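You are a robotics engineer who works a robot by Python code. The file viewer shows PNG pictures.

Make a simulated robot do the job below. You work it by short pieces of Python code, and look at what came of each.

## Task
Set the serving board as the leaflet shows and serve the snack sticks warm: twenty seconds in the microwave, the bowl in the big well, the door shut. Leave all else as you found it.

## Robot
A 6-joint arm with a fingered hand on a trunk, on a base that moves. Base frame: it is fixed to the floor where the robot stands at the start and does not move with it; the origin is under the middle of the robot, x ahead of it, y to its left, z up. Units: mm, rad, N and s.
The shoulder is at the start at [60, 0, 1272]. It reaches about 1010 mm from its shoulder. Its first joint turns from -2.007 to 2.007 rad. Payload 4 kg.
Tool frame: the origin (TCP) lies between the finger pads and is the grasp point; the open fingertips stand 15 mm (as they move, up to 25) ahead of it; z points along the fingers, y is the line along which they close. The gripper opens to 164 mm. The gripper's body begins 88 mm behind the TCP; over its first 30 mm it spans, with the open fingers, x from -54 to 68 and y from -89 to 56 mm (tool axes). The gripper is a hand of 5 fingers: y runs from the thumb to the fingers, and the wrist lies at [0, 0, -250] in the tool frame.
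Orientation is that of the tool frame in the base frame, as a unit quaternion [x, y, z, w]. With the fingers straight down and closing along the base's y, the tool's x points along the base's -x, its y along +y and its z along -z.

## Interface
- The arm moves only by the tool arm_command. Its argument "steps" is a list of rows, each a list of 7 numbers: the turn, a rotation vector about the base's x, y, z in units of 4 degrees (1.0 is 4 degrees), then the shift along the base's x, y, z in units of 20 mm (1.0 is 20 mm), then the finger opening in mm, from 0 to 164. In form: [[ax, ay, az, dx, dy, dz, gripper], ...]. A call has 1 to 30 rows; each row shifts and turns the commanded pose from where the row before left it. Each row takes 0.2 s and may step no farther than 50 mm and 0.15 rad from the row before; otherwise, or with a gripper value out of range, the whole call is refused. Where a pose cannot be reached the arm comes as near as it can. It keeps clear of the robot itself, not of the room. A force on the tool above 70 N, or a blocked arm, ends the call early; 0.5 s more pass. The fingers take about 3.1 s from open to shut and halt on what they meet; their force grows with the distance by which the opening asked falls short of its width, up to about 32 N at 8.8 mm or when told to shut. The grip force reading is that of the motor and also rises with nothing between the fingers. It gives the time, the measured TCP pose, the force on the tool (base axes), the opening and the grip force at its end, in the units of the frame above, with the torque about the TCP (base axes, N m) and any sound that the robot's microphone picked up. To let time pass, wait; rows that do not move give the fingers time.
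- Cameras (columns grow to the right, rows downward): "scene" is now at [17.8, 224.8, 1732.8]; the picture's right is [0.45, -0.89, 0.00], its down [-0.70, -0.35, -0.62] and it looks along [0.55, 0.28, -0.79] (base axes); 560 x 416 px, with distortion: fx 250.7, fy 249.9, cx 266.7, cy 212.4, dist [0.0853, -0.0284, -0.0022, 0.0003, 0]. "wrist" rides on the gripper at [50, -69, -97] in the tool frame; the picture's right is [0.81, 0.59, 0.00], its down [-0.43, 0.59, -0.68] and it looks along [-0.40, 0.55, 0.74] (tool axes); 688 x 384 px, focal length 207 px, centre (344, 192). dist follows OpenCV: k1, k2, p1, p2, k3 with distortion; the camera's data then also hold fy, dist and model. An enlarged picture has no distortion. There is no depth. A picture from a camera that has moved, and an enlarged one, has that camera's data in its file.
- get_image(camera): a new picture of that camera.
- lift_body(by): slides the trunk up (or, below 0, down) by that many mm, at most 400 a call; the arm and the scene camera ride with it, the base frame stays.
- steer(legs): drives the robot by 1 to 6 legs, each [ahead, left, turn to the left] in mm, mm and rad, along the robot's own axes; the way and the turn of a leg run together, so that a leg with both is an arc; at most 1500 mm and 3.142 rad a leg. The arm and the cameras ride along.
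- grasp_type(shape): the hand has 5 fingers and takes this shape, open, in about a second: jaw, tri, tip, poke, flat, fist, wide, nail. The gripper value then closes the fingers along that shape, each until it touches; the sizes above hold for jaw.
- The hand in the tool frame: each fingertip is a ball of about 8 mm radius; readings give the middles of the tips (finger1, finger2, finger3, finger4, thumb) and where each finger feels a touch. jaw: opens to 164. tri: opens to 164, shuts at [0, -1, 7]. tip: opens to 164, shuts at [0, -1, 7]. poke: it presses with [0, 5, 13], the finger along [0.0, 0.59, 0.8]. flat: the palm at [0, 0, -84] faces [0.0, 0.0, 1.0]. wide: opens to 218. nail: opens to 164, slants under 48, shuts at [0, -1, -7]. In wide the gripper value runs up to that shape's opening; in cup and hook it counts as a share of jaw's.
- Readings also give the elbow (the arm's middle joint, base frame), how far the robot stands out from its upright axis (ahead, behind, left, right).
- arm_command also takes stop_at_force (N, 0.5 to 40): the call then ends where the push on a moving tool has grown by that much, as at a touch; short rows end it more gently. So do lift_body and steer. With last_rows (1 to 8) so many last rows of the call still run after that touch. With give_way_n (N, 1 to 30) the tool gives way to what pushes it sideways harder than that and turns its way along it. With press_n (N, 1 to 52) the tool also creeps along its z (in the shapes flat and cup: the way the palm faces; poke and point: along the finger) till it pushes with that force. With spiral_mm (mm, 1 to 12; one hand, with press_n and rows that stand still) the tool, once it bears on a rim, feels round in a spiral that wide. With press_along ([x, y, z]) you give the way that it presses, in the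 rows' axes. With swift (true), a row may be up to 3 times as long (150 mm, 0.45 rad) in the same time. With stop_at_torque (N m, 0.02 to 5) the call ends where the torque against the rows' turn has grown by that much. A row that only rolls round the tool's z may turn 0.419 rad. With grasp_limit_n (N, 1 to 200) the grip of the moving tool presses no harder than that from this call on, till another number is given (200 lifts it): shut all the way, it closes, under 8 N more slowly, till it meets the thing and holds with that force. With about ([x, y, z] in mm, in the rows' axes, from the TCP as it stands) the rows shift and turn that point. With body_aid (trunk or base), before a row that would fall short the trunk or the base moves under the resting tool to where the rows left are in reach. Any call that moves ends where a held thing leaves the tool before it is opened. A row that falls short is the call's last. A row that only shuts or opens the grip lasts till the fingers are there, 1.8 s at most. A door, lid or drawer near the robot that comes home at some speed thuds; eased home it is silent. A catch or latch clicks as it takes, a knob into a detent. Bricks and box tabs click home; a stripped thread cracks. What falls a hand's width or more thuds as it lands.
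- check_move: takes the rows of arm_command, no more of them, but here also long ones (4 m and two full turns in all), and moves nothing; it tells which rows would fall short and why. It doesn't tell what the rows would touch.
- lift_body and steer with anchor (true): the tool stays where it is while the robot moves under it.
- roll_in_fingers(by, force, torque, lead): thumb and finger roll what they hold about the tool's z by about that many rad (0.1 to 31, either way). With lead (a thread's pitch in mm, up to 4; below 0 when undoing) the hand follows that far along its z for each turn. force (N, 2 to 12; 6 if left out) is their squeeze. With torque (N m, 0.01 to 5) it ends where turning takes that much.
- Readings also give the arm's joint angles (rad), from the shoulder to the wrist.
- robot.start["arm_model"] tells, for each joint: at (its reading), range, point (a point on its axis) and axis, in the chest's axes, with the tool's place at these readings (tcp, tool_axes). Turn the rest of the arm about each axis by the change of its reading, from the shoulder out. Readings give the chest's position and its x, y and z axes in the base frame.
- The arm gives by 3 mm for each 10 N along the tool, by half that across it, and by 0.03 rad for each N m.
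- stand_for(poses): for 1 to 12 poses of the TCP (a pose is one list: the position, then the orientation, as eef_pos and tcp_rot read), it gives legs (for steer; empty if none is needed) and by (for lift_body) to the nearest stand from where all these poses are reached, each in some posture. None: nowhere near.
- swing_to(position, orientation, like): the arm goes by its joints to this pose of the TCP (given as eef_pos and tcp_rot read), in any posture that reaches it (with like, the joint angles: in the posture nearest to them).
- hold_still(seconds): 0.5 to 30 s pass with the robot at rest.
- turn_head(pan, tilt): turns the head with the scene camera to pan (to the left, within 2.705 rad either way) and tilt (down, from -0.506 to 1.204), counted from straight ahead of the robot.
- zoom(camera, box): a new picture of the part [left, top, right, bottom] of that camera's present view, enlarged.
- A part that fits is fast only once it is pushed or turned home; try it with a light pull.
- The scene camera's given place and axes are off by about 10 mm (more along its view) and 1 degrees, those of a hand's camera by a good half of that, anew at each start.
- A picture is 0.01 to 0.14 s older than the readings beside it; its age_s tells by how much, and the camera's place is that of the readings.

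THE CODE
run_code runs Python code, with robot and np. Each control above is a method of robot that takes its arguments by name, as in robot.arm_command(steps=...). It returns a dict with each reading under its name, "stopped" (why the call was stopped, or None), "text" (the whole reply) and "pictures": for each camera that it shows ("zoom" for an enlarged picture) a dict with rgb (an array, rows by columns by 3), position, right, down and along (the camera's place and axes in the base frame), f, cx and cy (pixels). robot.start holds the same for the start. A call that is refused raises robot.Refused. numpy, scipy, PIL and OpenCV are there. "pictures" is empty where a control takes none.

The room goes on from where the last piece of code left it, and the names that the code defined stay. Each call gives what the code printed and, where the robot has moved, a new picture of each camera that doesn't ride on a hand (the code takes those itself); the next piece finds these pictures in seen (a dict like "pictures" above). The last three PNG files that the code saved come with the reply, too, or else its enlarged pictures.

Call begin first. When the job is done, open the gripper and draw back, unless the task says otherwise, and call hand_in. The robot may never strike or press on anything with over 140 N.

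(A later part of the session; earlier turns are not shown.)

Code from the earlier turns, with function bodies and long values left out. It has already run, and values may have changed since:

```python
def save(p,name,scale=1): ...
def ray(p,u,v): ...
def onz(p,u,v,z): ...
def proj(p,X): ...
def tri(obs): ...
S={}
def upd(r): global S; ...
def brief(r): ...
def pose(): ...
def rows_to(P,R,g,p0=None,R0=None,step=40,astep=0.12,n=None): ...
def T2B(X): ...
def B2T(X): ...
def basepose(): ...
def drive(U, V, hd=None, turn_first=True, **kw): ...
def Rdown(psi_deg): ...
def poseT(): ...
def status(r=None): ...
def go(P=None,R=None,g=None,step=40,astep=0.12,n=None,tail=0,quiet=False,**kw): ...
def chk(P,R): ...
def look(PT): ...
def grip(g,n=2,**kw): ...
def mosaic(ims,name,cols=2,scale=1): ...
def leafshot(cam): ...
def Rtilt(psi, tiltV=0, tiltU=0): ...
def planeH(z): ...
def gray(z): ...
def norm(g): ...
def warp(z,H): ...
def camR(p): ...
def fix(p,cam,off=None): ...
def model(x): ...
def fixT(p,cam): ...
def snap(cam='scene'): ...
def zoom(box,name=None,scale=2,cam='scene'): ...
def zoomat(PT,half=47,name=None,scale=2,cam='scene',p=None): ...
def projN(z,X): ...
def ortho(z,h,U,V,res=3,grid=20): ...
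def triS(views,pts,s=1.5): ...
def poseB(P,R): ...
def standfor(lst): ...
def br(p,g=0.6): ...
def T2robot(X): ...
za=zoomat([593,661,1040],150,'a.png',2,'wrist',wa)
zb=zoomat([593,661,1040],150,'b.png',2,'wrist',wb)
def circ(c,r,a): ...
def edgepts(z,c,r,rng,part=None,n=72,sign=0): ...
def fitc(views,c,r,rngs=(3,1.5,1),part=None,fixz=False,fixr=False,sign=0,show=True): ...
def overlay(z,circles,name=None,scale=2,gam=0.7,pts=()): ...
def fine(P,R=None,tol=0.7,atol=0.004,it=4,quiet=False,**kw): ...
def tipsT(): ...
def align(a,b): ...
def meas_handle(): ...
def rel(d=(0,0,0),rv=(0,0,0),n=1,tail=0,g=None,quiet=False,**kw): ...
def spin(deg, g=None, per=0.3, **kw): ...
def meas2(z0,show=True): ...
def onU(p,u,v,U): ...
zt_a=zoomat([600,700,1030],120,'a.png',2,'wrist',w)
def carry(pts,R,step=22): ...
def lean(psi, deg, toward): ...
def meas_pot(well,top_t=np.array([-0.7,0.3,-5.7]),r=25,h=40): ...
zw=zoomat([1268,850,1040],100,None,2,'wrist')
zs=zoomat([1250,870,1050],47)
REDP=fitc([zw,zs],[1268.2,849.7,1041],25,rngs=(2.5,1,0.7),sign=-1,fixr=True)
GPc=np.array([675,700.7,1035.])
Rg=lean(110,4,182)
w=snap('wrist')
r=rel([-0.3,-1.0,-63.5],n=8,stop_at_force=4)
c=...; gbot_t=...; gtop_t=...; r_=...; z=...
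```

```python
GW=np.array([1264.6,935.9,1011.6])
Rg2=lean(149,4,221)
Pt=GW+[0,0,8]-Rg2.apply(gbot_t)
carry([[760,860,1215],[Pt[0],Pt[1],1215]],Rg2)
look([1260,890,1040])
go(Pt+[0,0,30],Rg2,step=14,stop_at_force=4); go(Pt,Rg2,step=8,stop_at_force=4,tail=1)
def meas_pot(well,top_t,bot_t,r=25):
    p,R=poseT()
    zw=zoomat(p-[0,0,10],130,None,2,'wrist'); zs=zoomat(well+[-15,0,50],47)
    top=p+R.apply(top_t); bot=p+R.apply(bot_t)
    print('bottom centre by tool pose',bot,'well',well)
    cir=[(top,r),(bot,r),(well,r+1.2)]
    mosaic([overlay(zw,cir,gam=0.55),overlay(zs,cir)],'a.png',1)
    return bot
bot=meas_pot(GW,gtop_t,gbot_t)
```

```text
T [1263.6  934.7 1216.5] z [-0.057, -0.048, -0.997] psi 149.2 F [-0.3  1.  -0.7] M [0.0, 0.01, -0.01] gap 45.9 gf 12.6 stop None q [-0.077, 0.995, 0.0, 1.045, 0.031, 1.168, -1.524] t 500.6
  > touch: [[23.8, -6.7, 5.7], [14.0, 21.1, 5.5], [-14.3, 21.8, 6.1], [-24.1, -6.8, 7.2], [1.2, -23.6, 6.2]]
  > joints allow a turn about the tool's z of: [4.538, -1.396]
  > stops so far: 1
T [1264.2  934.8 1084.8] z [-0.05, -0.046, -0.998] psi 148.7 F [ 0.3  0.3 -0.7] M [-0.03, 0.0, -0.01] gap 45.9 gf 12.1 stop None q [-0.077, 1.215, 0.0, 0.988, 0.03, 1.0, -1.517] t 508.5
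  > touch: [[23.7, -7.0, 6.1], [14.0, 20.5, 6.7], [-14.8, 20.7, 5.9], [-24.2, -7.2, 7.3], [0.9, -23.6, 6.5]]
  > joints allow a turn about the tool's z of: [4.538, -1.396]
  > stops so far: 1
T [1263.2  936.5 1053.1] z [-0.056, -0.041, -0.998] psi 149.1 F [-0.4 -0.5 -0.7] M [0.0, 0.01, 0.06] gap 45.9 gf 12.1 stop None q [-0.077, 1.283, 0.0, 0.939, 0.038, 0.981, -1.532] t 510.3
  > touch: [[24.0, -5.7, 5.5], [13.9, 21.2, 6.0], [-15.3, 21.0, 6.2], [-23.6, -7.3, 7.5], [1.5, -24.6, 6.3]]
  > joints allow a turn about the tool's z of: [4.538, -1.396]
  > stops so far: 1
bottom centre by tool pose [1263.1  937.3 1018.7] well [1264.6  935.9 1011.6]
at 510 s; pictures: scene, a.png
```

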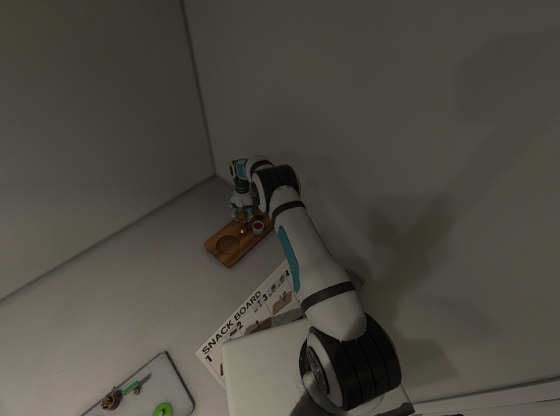

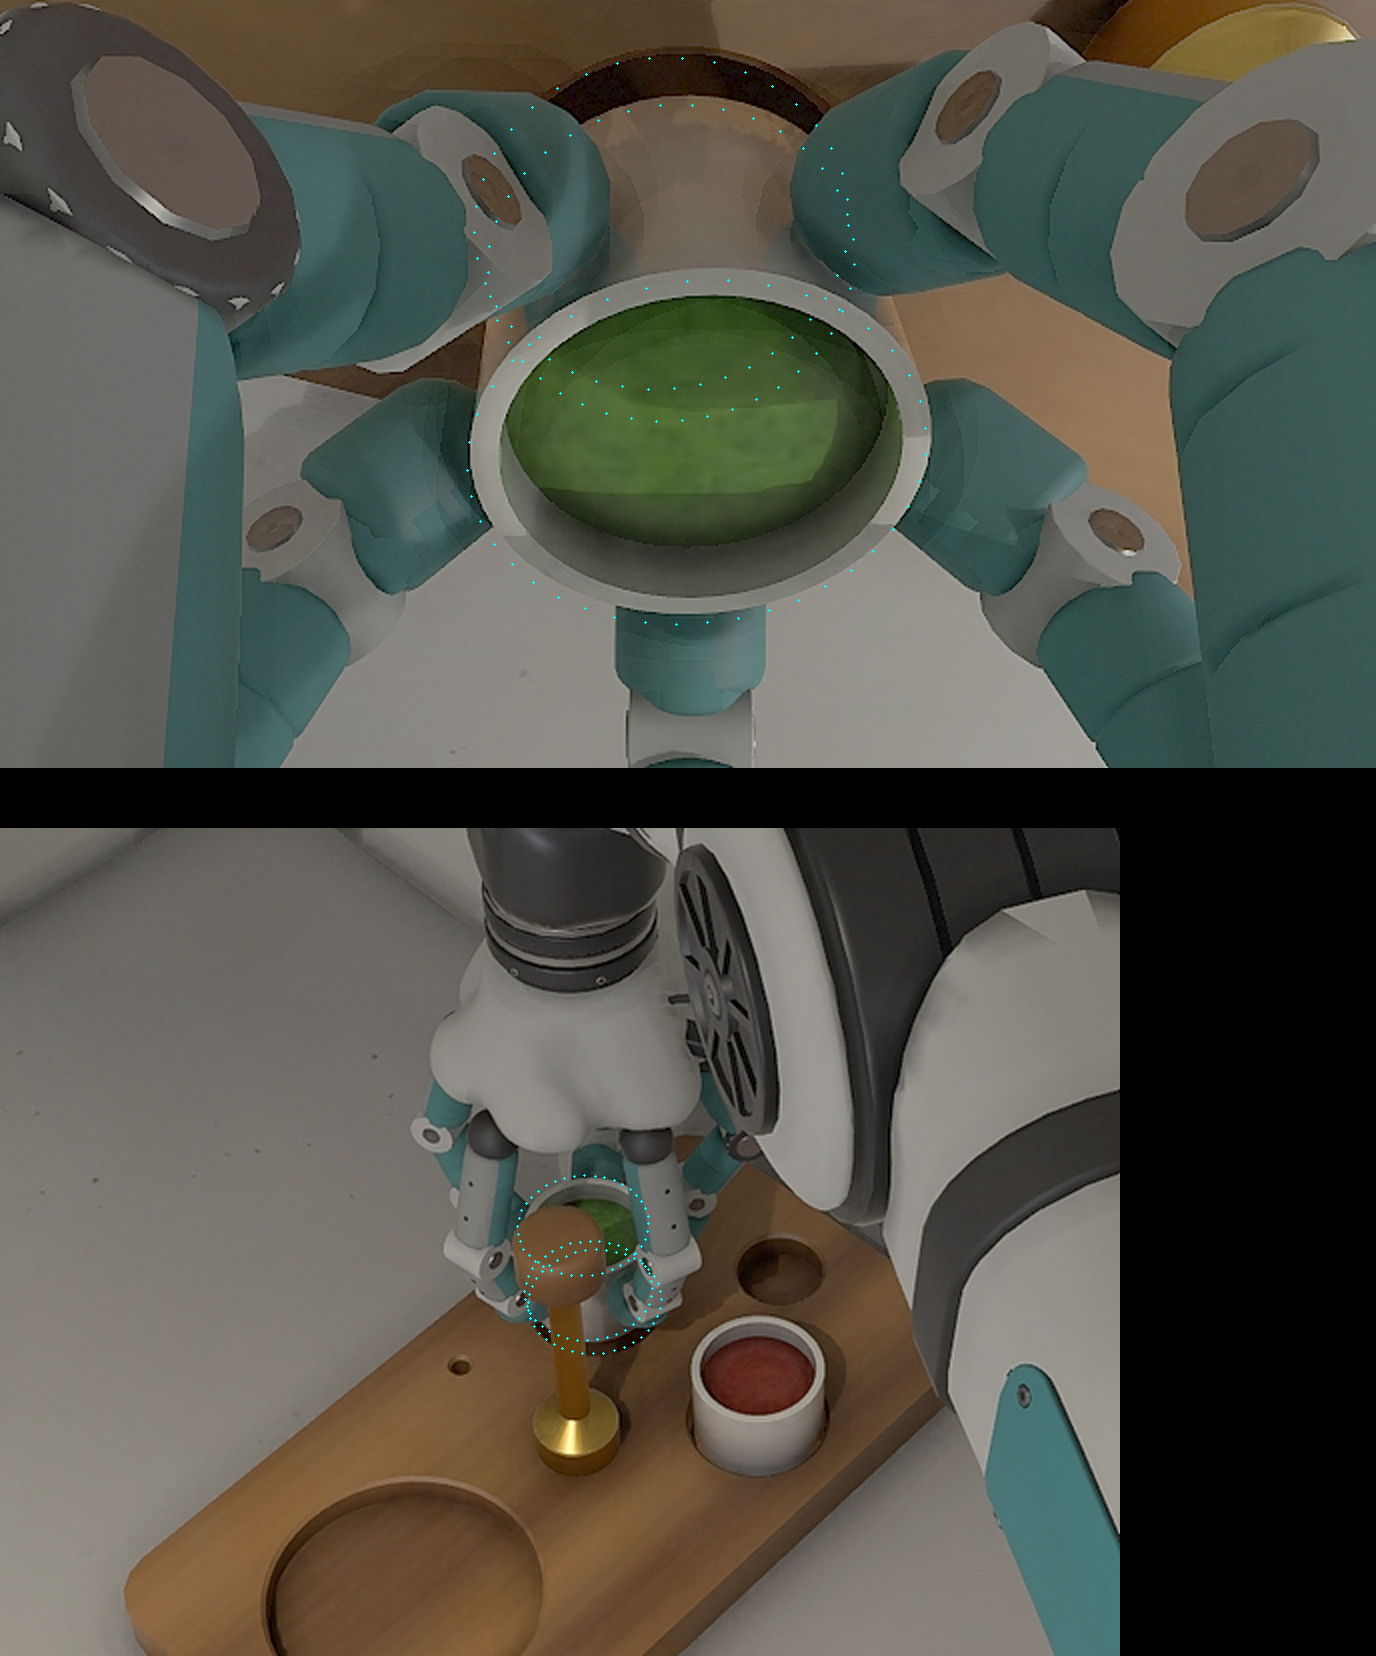

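```python
rel([0.6,-0.5,-3],n=2,quiet=True)
r=rel([0,0,-20],n=14,stop_at_force=5)
bot=meas_pot(GW,gtop_t,gbot_t)
```

```text
T [1265.1  936.1 1038.3] z [-0.055, -0.039, -0.998] psi 149.1 F [ 1.2 -1.   0.8] M [0.02, -0.08, 0.0] gap 46.2 gf 11.7 stop stopped in row 12: the force on the tool changed by as much as was asked; the commanded pose now lies on the row's line, as far along as the tool got q [-0.077, 1.318, 0.0, 0.913, 0.037, 0.97, -1.531] t 514.0
  > touch: [[23.9, -5.8, 6.3], [13.3, 21.7, 6.2], [-15.0, 21.3, 5.0], [-22.7, -6.8, 6.5], [1.0, -24.3, 5.9]]
  > joints allow a turn about the tool's z of: [4.538, -1.396]
  > stops so far: 1
  > stopped in row 12: the force on the tool changed by as much as was asked; the commanded pose now lies on the row's line, as far along as the tool got
bottom centre by tool pose [1265.1  936.9 1003.9] well [1264.6  935.9 1011.6]
at 514 s; pictures: scene, a.png
```

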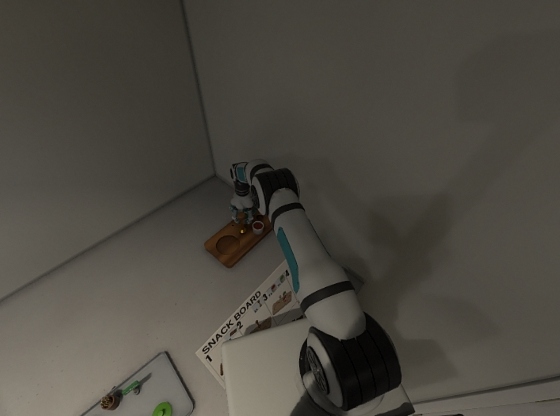

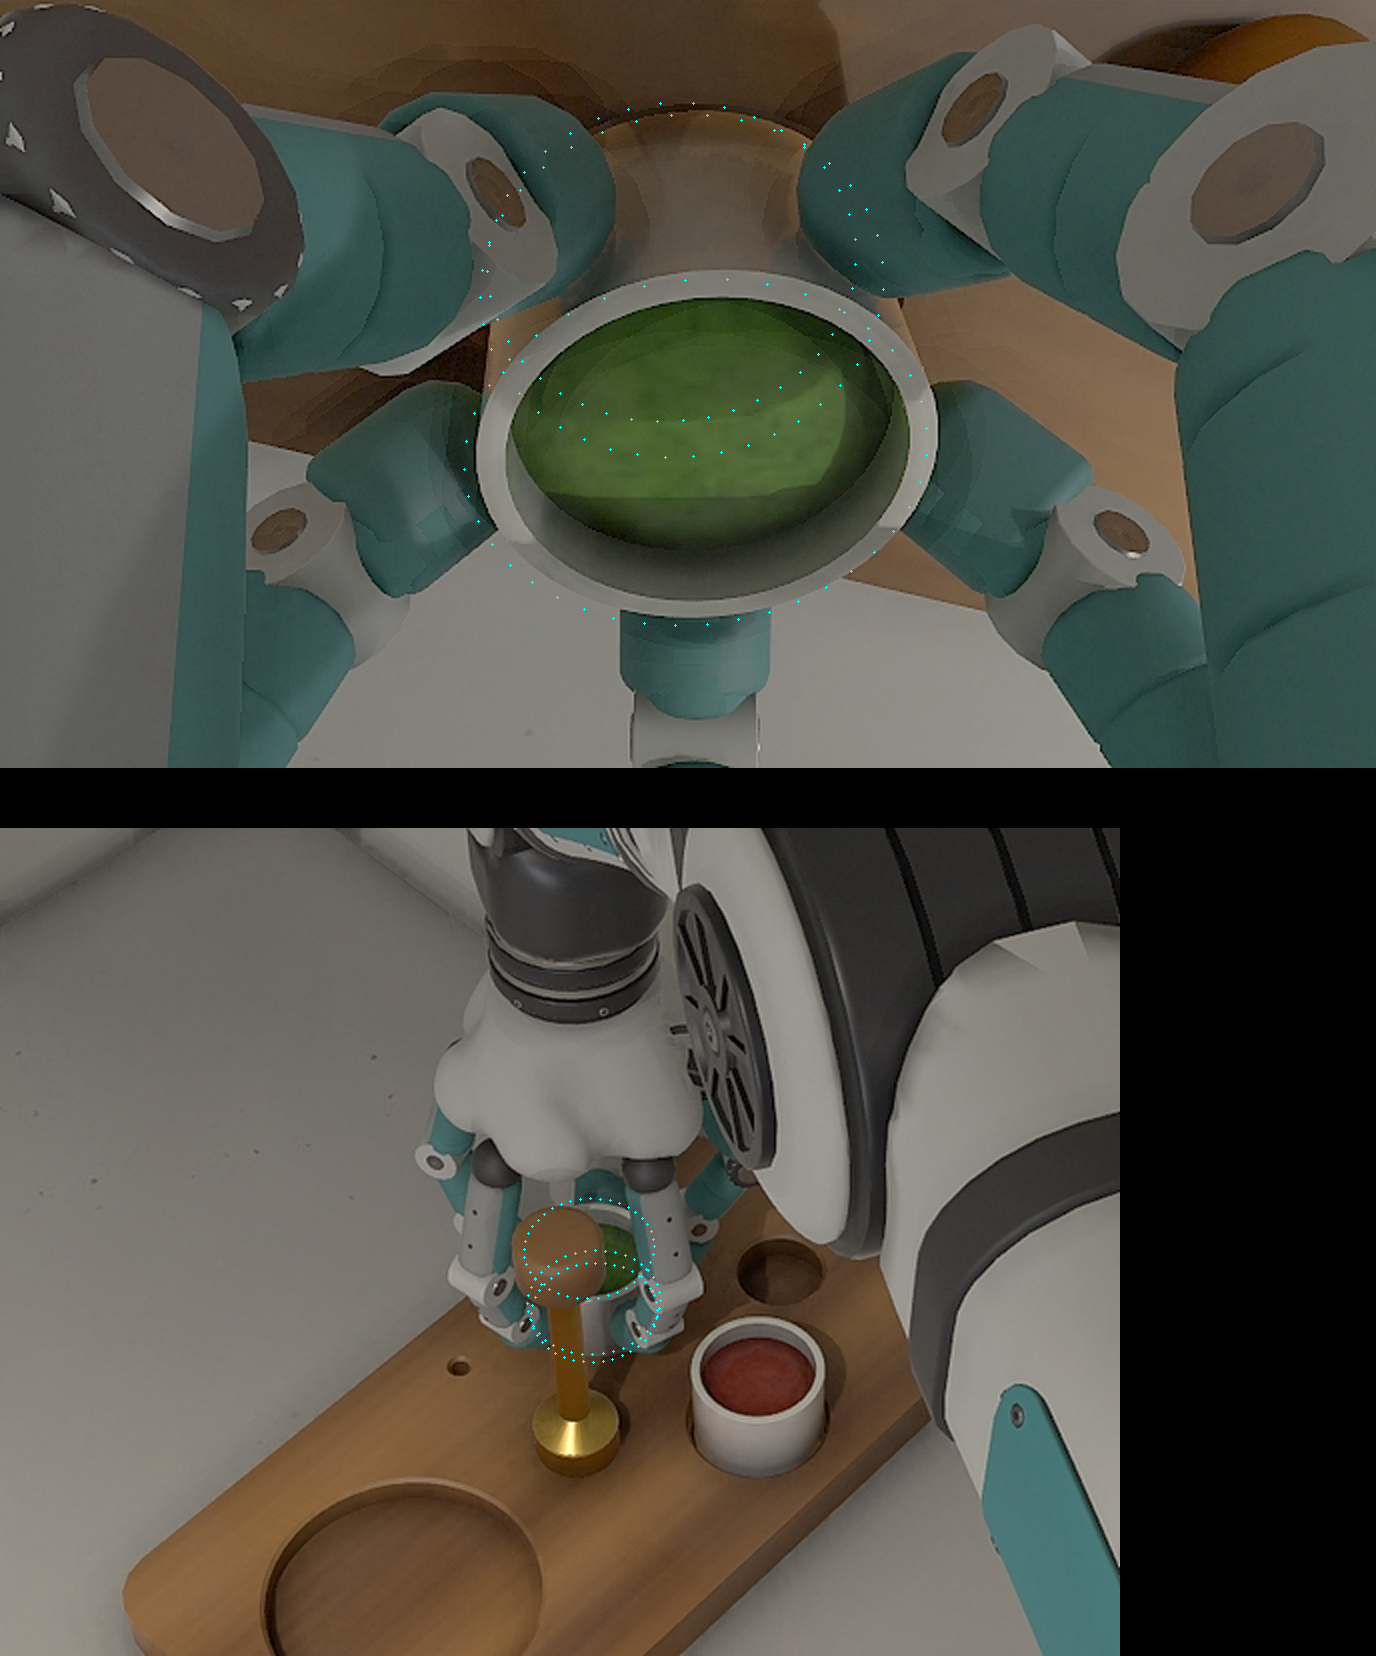

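```python
grip(54,2); grip(63,2); status()
rel([0,0,40],n=4,stop_at_force=5,quiet=True); rel([0,0,125],n=6,quiet=True)
go([1245,900,1200],Rdown(149),g=130,tail=3)
zw=zoomat([1266,893,1040],130,None,2,'wrist')
go([1000,860,1210],Rdown(149),tail=1)
zs=zoomat([1250,890,1050],47)
REDP=fitc([zw,zs],[1268.8,849.6,1042],25,rngs=(2,1,0.7),sign=-1,fixr=True)
GRNP=fitc([zw,zs],[1265,936,1042],25,rngs=(2,1,0.7),sign=-1,fixr=True)
mosaic([overlay(zw,[REDP,GRNP],gam=0.55),overlay(zs,[REDP,GRNP])],'a.png',1)
```

```text
T [1265.2  936.  1038. ] z [-0.053, -0.044, -0.998] psi 149.2 F [ 0.1 -0.  -0.7] M [-0.01, 0.0, 0.02] gap 62.4 gf 0.0 stop None q [-0.077, 1.318, 0.0, 0.913, 0.035, 0.972, -1.531] t 516.4
  > mean force: [-0.05, -0.14, 0.02]
  > joints allow a turn about the tool's z of: [4.538, -1.396]
  > stops so far: 1
T [1244.3  899.3 1198.8] z [-0.0, 0.003, -1.0] psi 148.8 F [ 0.3 -0.   0.5] M [-0.01, 0.0, 0.0] gap 124.9 gf 0.1 stop None q [-0.089, 0.841, 0.0, 1.375, 0.003, 0.918, -1.491] t 521.5
  > mean force: [-0.12, -0.24, 0.15]
  > joints allow a turn about the tool's z of: [4.363, -1.396]
  > stops so far: 1
T [1001.2  859.2 1208.8] z [0.001, 0.001, -1.0] psi 149.2 F [-1.  -0.6 -0.4] M [-0.03, 0.0, 0.0] gap 129.3 gf 0.0 stop None q [-0.471, 0.586, 0.0, 1.806, 0.003, 0.747, -1.117] t 523.5
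  > joints allow a turn about the tool's z of: [4.014, -1.92]
  > stops so far: 1
c [1269.   849.5 1042.1] d 50.0 inl 72 / 78
c [1264.7  937.6 1042.2] d 50.0 inl 90 / 96
at 524 s; pictures: scene, a.png
```

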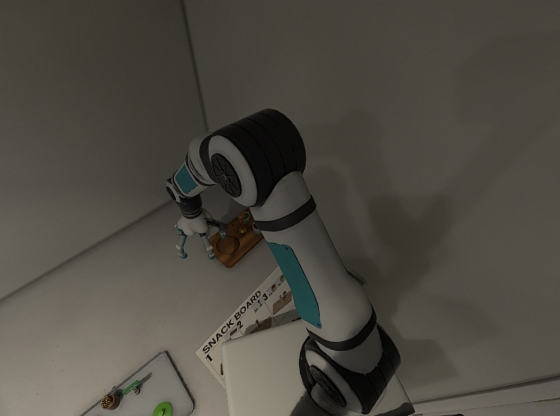

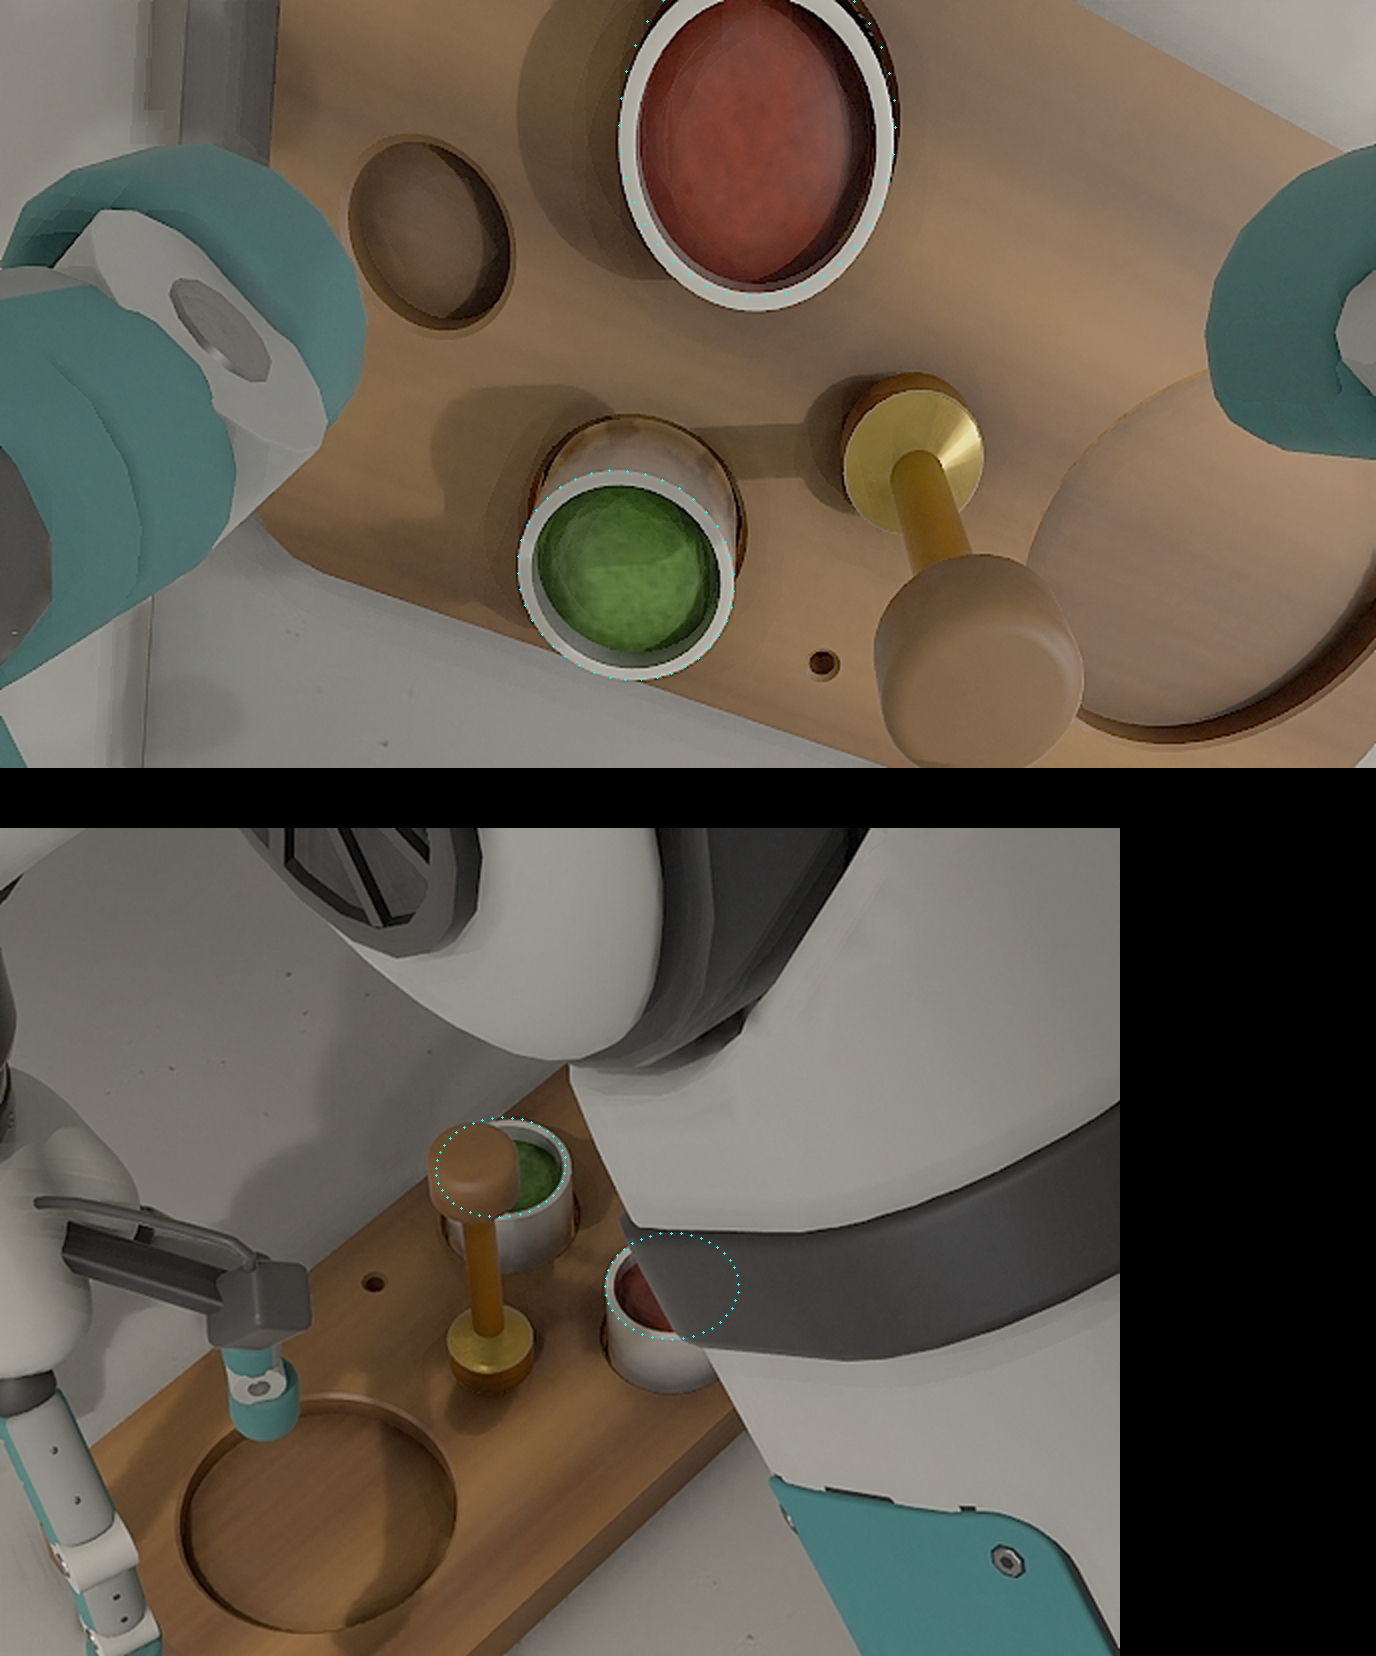

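```python
carry([[720,850,1200],[488,715.5,1180]],Rdown(152),step=40)
grip(34,2)
go([488,715.5,1060],Rdown(152),step=20,stop_at_force=4); fine([488,715.5,1060],Rdown(152),it=2)
look([520,700,1030])
w=snap('wrist'); z=zoomat([488,715.5,1015],90,None,2,'wrist',w)
c,r_=fitc([z,zt_a,za,zb],[488,715.5,1003],25.7,rngs=(2,1,0.7))
c1,r1=fitc([z],c,25.7,rngs=(2,1,0.7),fixz=True)
overlay(z,[(c1,r1),(c1+[0,0,14],7),(c1+[0,0,3],7)],'a.png',gam=0.55,pts=list(tipsT())); print(tipsT())
```

```text
T [ 487.2  717.2 1180.4] z [-0.002, 0.001, -1.0] psi 151.6 F [ 0.7 -0.2  0.3] M [0.04, 0.03, -0.03] gap 129.3 gf 0.0 stop None q [-1.431, 0.803, 0.0, 1.499, 0.0, 0.836, -0.197] t 527.6
  > joints allow a turn about the tool's z of: [3.142, -2.793]
  > stops so far: 1
T [ 487.5  713.7 1058.9] z [0.003, 0.0, -1.0] psi 152.2 F [-0.4 -0.2 -0.6] M [0.04, 0.0, 0.02] gap 34.9 gf 0.1 stop None q [-1.435, 1.038, 0.0, 1.426, 0.0, 0.675, -0.201] t 535.5
  > joints allow a turn about the tool's z of: [3.142, -2.793]
  > stops so far: 1
T [ 486.1  715.1 1060.5] z [0.0, -0.006, -1.0] psi 151.7 F [0.6 0.2 0.3] M [0.03, -0.02, -0.01] gap 34.9 gf 0.0 stop None q [-1.431, 1.037, 0.0, 1.426, 0.009, 0.679, -0.206] t 536.9
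  > joints allow a turn about the tool's z of: [3.142, -2.793]
  > stops so far: 1
c [ 487.7  714.4 1004.3] d 51.5 inl 185 / 208
c [ 487.6  714.1 1004.3] d 52.0 inl 60 / 64
[[ 481.6  690.5 1054.6]
 [ 461.6  710.5 1055. ]
 [ 475.2  736.7 1054.3]
 [ 504.6  731.9 1054.7]
 [ 507.5  703.2 1055.3]]
at 539 s; pictures: scene, a.png
```

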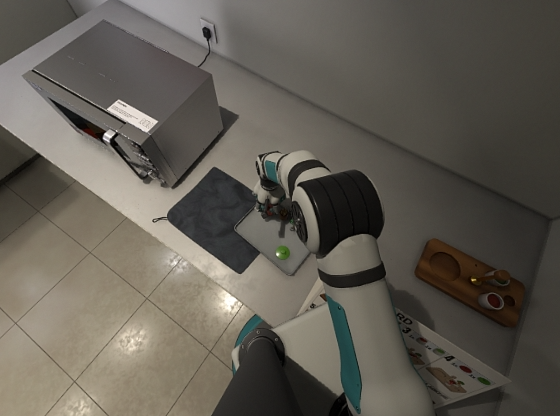

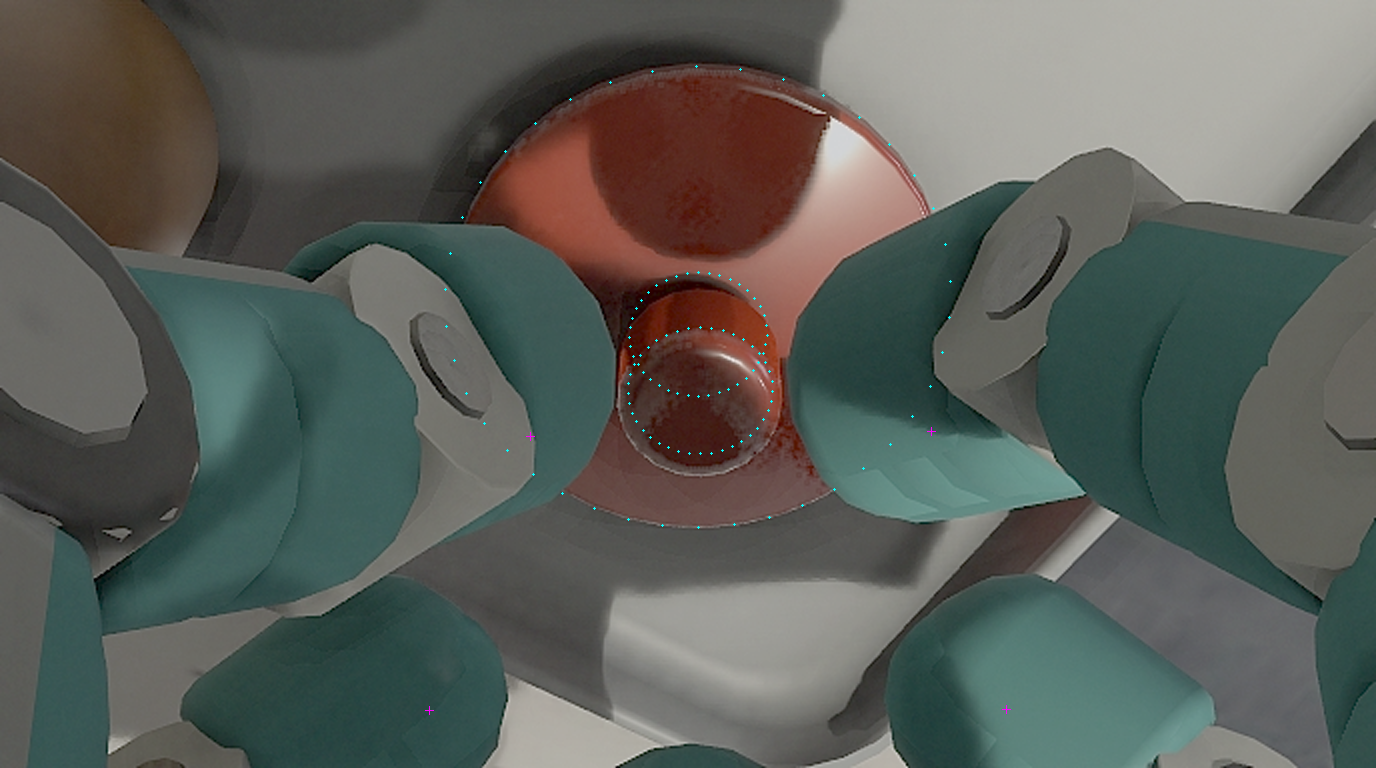

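```python
p,R=poseT()
rel([487.7-p[0],714.4-p[1],-28],n=4,g=30,quiet=True)
r=rel([0,0,-16],n=12,stop_at_force=2.5)
rel([0,0,2.5],n=1,tail=1)
grip(0,3,grasp_limit_n=8); status(); print(S['fingertips'])
z=zoomat([488,715.5,1015],90,'a.png',2,'wrist')
```

```text
T [ 488.3  714.1 1020. ] z [0.0, -0.006, -1.0] psi 151.7 F [0.5 0.1 1.8] M [-0.01, 0.0, 0.03] gap 29.8 gf 0.0 stop stopped in row 12: the force on the tool changed by as much as was asked; the commanded pose now lies on the row's line, as far along as the tool got q [-1.431, 1.122, 0.0, 1.386, 0.009, 0.634, -0.208] t 543.0
  > touch: [-, -, [-10.9, 19.0, 16.4], -, -]
  > joints allow a turn about the tool's z of: [3.142, -2.793]
  > stops so far: 1
  > stopped in row 12: the force on the tool changed by as much as was asked; the commanded pose now lies on the row's line, as far along as the tool got
T [ 489.3  713.9 1022.1] z [0.0, -0.006, -1.0] psi 151.7 F [ 0.6  1.1 -0.3] M [-0.01, 0.01, -0.01] gap 30.3 gf 0.0 stop None q [-1.431, 1.117, 0.0, 1.389, 0.009, 0.635, -0.208] t 543.6
  > joints allow a turn about the tool's z of: [3.142, -2.793]
  > stops so far: 1
T [ 488.9  713.8 1022.5] z [0.0, -0.006, -1.0] psi 151.7 F [-0.2 -0.1  0.4] M [-0.03, -0.02, -0.01] gap 10.1 gf 7.8 stop None q [-1.431, 1.115, 0.0, 1.389, 0.009, 0.637, -0.208] t 545.7
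  > mean force: [0.16, -0.21, 0.39]
  > touch: [[9.7, -1.8, 9.0], [6.4, 8.1, 8.3], [-4.5, 7.0, 7.0], [-6.9, -1.7, 9.2], [0.1, -8.1, 7.1]]
  > joints allow a turn about the tool's z of: [3.142, -2.793]
  > stops so far: 1
[[12.4, -4.7, 7.1], [8.4, 12.1, 7.1], [-8.3, 11.4, 5.9], [-11.2, -4.4, 7.3], [0.2, -12.5, 6.1]]
at 546 s; pictures: scene, a.png
```

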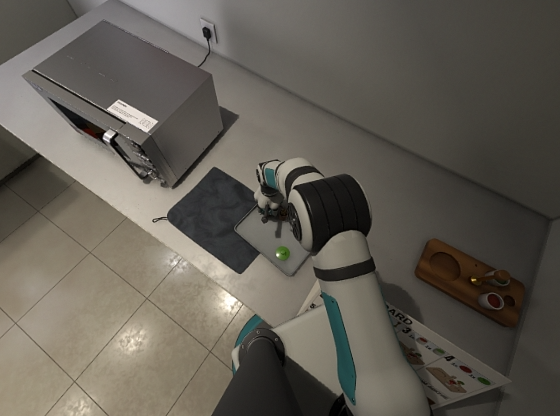

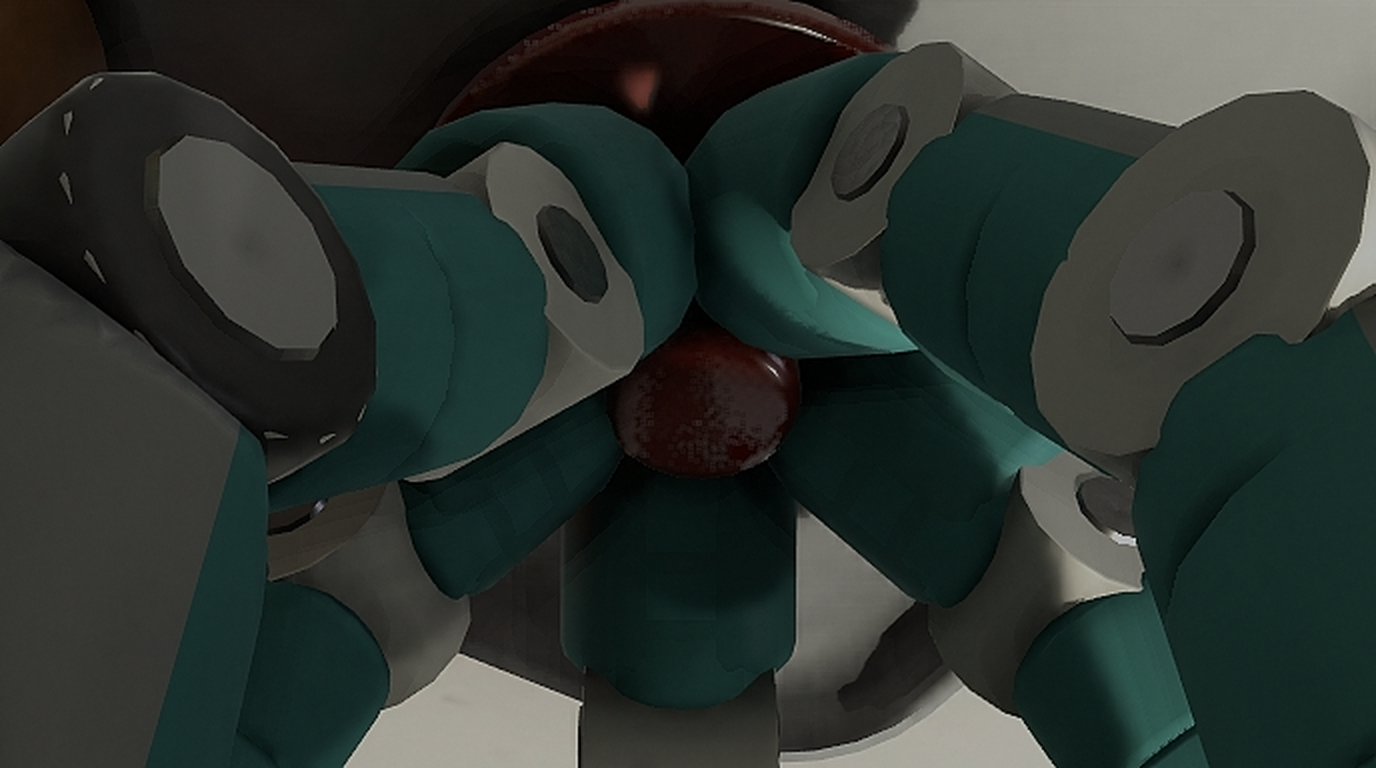

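```python
rel([0,0,24],n=4,quiet=True); rel([0,0,150],n=8,tail=1)
RPc=np.array([1268.8,849.6,1042.])
carry([[720,850,1200],[1268.8,849.6,1200]],Rdown(144.5),step=28)
look([1260,870,1040])
go([1268.8,849.6,1100],Rdown(144.5),step=14,stop_at_force=4); go([1268.8,849.6,1076],Rdown(144.5),step=8,stop_at_force=3,tail=1)
def meas_lid(pot):
    p,R=poseT()
    zw=zoomat(p-[0,0,25],90,None,2,'wrist'); zs=zoomat(pot+[-5,0,30],47)
    lid=p+R.apply([0.7,0.3,18])
    lid,_=fitc([zw,zs],lid,25.8,rngs=(2,1,0.7),part='near',fixr=True,fixz=True)
    print('lid',lid,'pot',pot,'tool',R.inv().apply(lid-p))
    cir=[(lid,25.8),(pot,25)]
    mosaic([overlay(zw,cir,gam=0.5),overlay(zs,cir,scale=2)],'a.png',1)
    return lid
lid=meas_lid(RPc)
```

```text
T [ 489.4  713.  1198. ] z [0.0, -0.006, -1.0] psi 151.7 F [-0.1  0.  -0.8] M [0.01, -0.01, -0.01] gap 9.7 gf 7.7 stop None q [-1.431, 0.766, 0.0, 1.513, 0.007, 0.862, -0.204] t 549.1
  > touch: [[8.1, -2.2, 8.2], [5.2, 7.8, 8.3], [-4.0, 6.9, 6.7], [-6.7, -2.1, 8.9], [-0.3, -7.0, 6.4]]
  > joints allow a turn about the tool's z of: [3.142, -2.793]
  > stops so far: 1
T [1270.7  851.7 1198.4] z [-0.003, 0.006, -1.0] psi 144.5 F [ 0.1 -0.3  0.5] M [-0.01, 0.03, -0.02] gap 10.6 gf 7.8 stop None q [-0.014, 0.773, 0.0, 1.501, 0.007, 0.864, -1.494] t 555.6
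  > touch: [[8.0, -1.0, 7.5], [5.7, 7.6, 7.7], [-4.2, 8.1, 7.0], [-6.5, -1.7, 7.8], [-0.3, -6.1, 5.5]]
  > joints allow a turn about the tool's z of: [4.363, -1.396]
  > stops so far: 1
T [1267.5  848.7 1099.6] z [-0.001, 0.001, -1.0] psi 144.4 F [ 0.6 -0.6  0.7] M [-0.04, -0.0, 0.03] gap 10.1 gf 7.8 stop None q [-0.017, 0.949, 0.0, 1.477, 0.005, 0.714, -1.491] t 562.4
  > touch: [[7.9, -2.3, 6.8], [6.1, 7.8, 8.3], [-4.5, 6.8, 7.2], [-6.9, -2.3, 7.4], [0.6, -6.7, 7.5]]
  > joints allow a turn about the tool's z of: [4.363, -1.396]
  > stops so far: 1
T [1268.1  849.7 1076.7] z [-0.001, 0.001, -1.0] psi 144.4 F [-0.6  0.2 -0.5] M [-0.0, -0.03, 0.01] gap 10.1 gf 8.0 stop None q [-0.017, 0.998, 0.0, 1.452, 0.005, 0.689, -1.491] t 563.8
  > touch: [[7.8, -1.4, 7.2], [6.0, 7.8, 8.4], [-4.4, 7.5, 6.6], [-7.1, -2.5, 8.6], [-0.8, -6.9, 6.6]]
  > joints allow a turn about the tool's z of: [4.363, -1.396]
  > stops so far: 1
c [1267.9  848.6 1058.7] d 51.6 inl 44 / 46
lid [1267.9  848.6 1058.7] pot [1268.8  849.6 1042. ] tool [ 1.  -0.5 18. ]
at 564 s; pictures: scene, a.png
```

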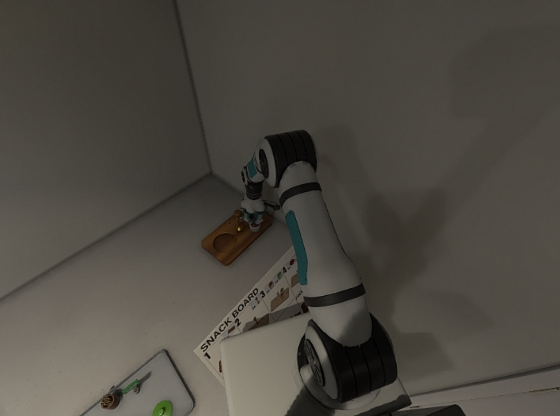

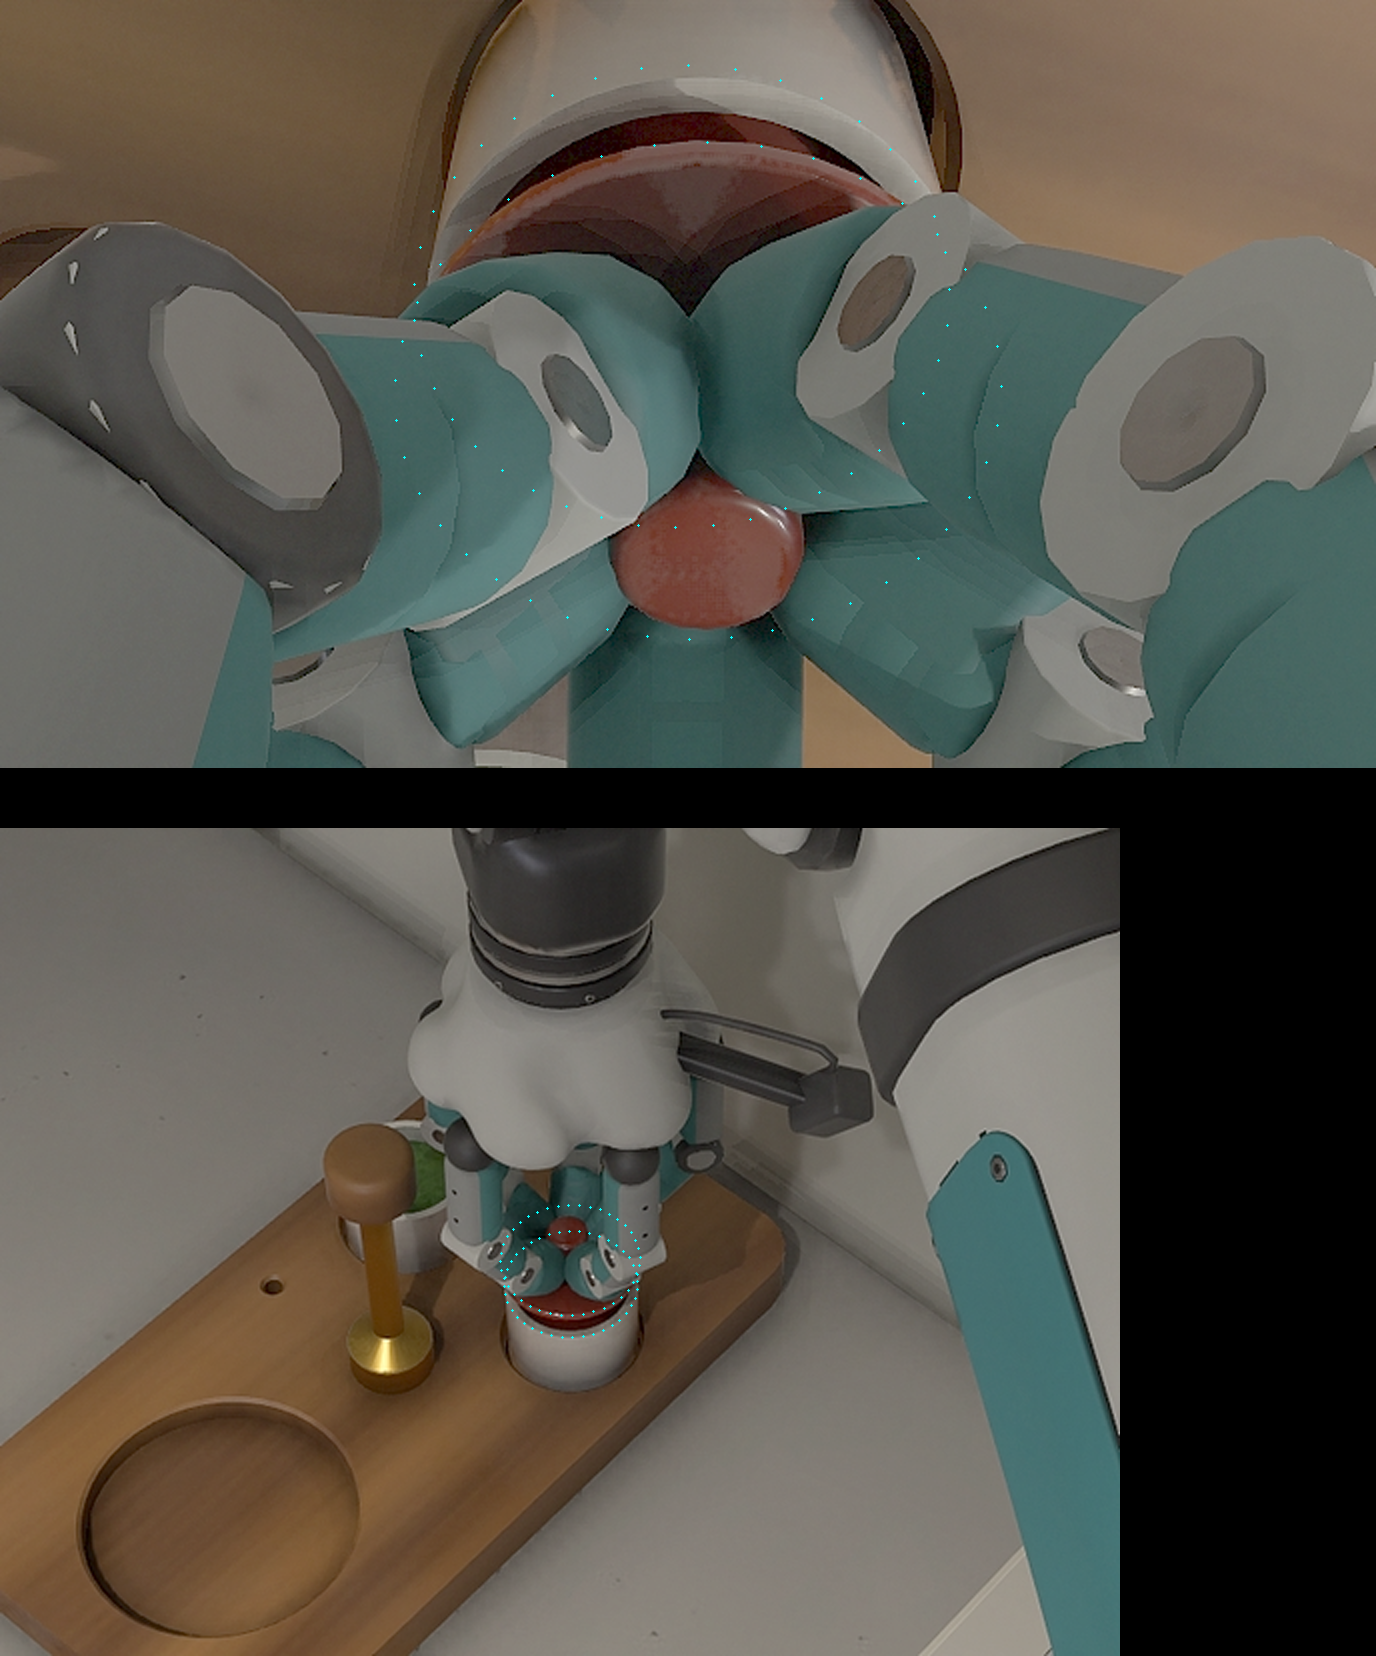

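```python
rel([0.7,1.5,-5],n=3,quiet=True)
r=rel([0,0,-14],n=14,stop_at_force=4)
lid=meas_lid(RPc)
```

```text
T [1270.2  851.  1064.4] z [0.004, -0.007, -1.0] psi 144.4 F [ 0.6 -0.9 -0.1] M [0.0, 0.01, 0.0] gap 10.3 gf 8.1 stop stopped in row 10: the force on the tool changed by as much as was asked; the commanded pose now lies on the row's line, as far along as the tool got q [-0.019, 1.03, 0.0, 1.428, -0.009, 0.688, -1.477] t 567.1
  > touch: [[8.0, -2.4, 7.0], [5.9, 8.3, 7.9], [-4.3, 7.8, 6.9], [-7.3, -1.4, 6.3], [0.3, -7.1, 6.2]]
  > joints allow a turn about the tool's z of: [4.363, -1.396]
  > stops so far: 1
  > stopped in row 10: the force on the tool changed by as much as was asked; the commanded pose now lies on the row's line, as far along as the tool got
c [1268.9  849.3 1046.4] d 51.6 inl 39 / 44
lid [1268.9  849.3 1046.4] pot [1268.8  849.6 1042. ] tool [ 2.   0.3 18. ]
at 567 s; pictures: scene, a.png
```

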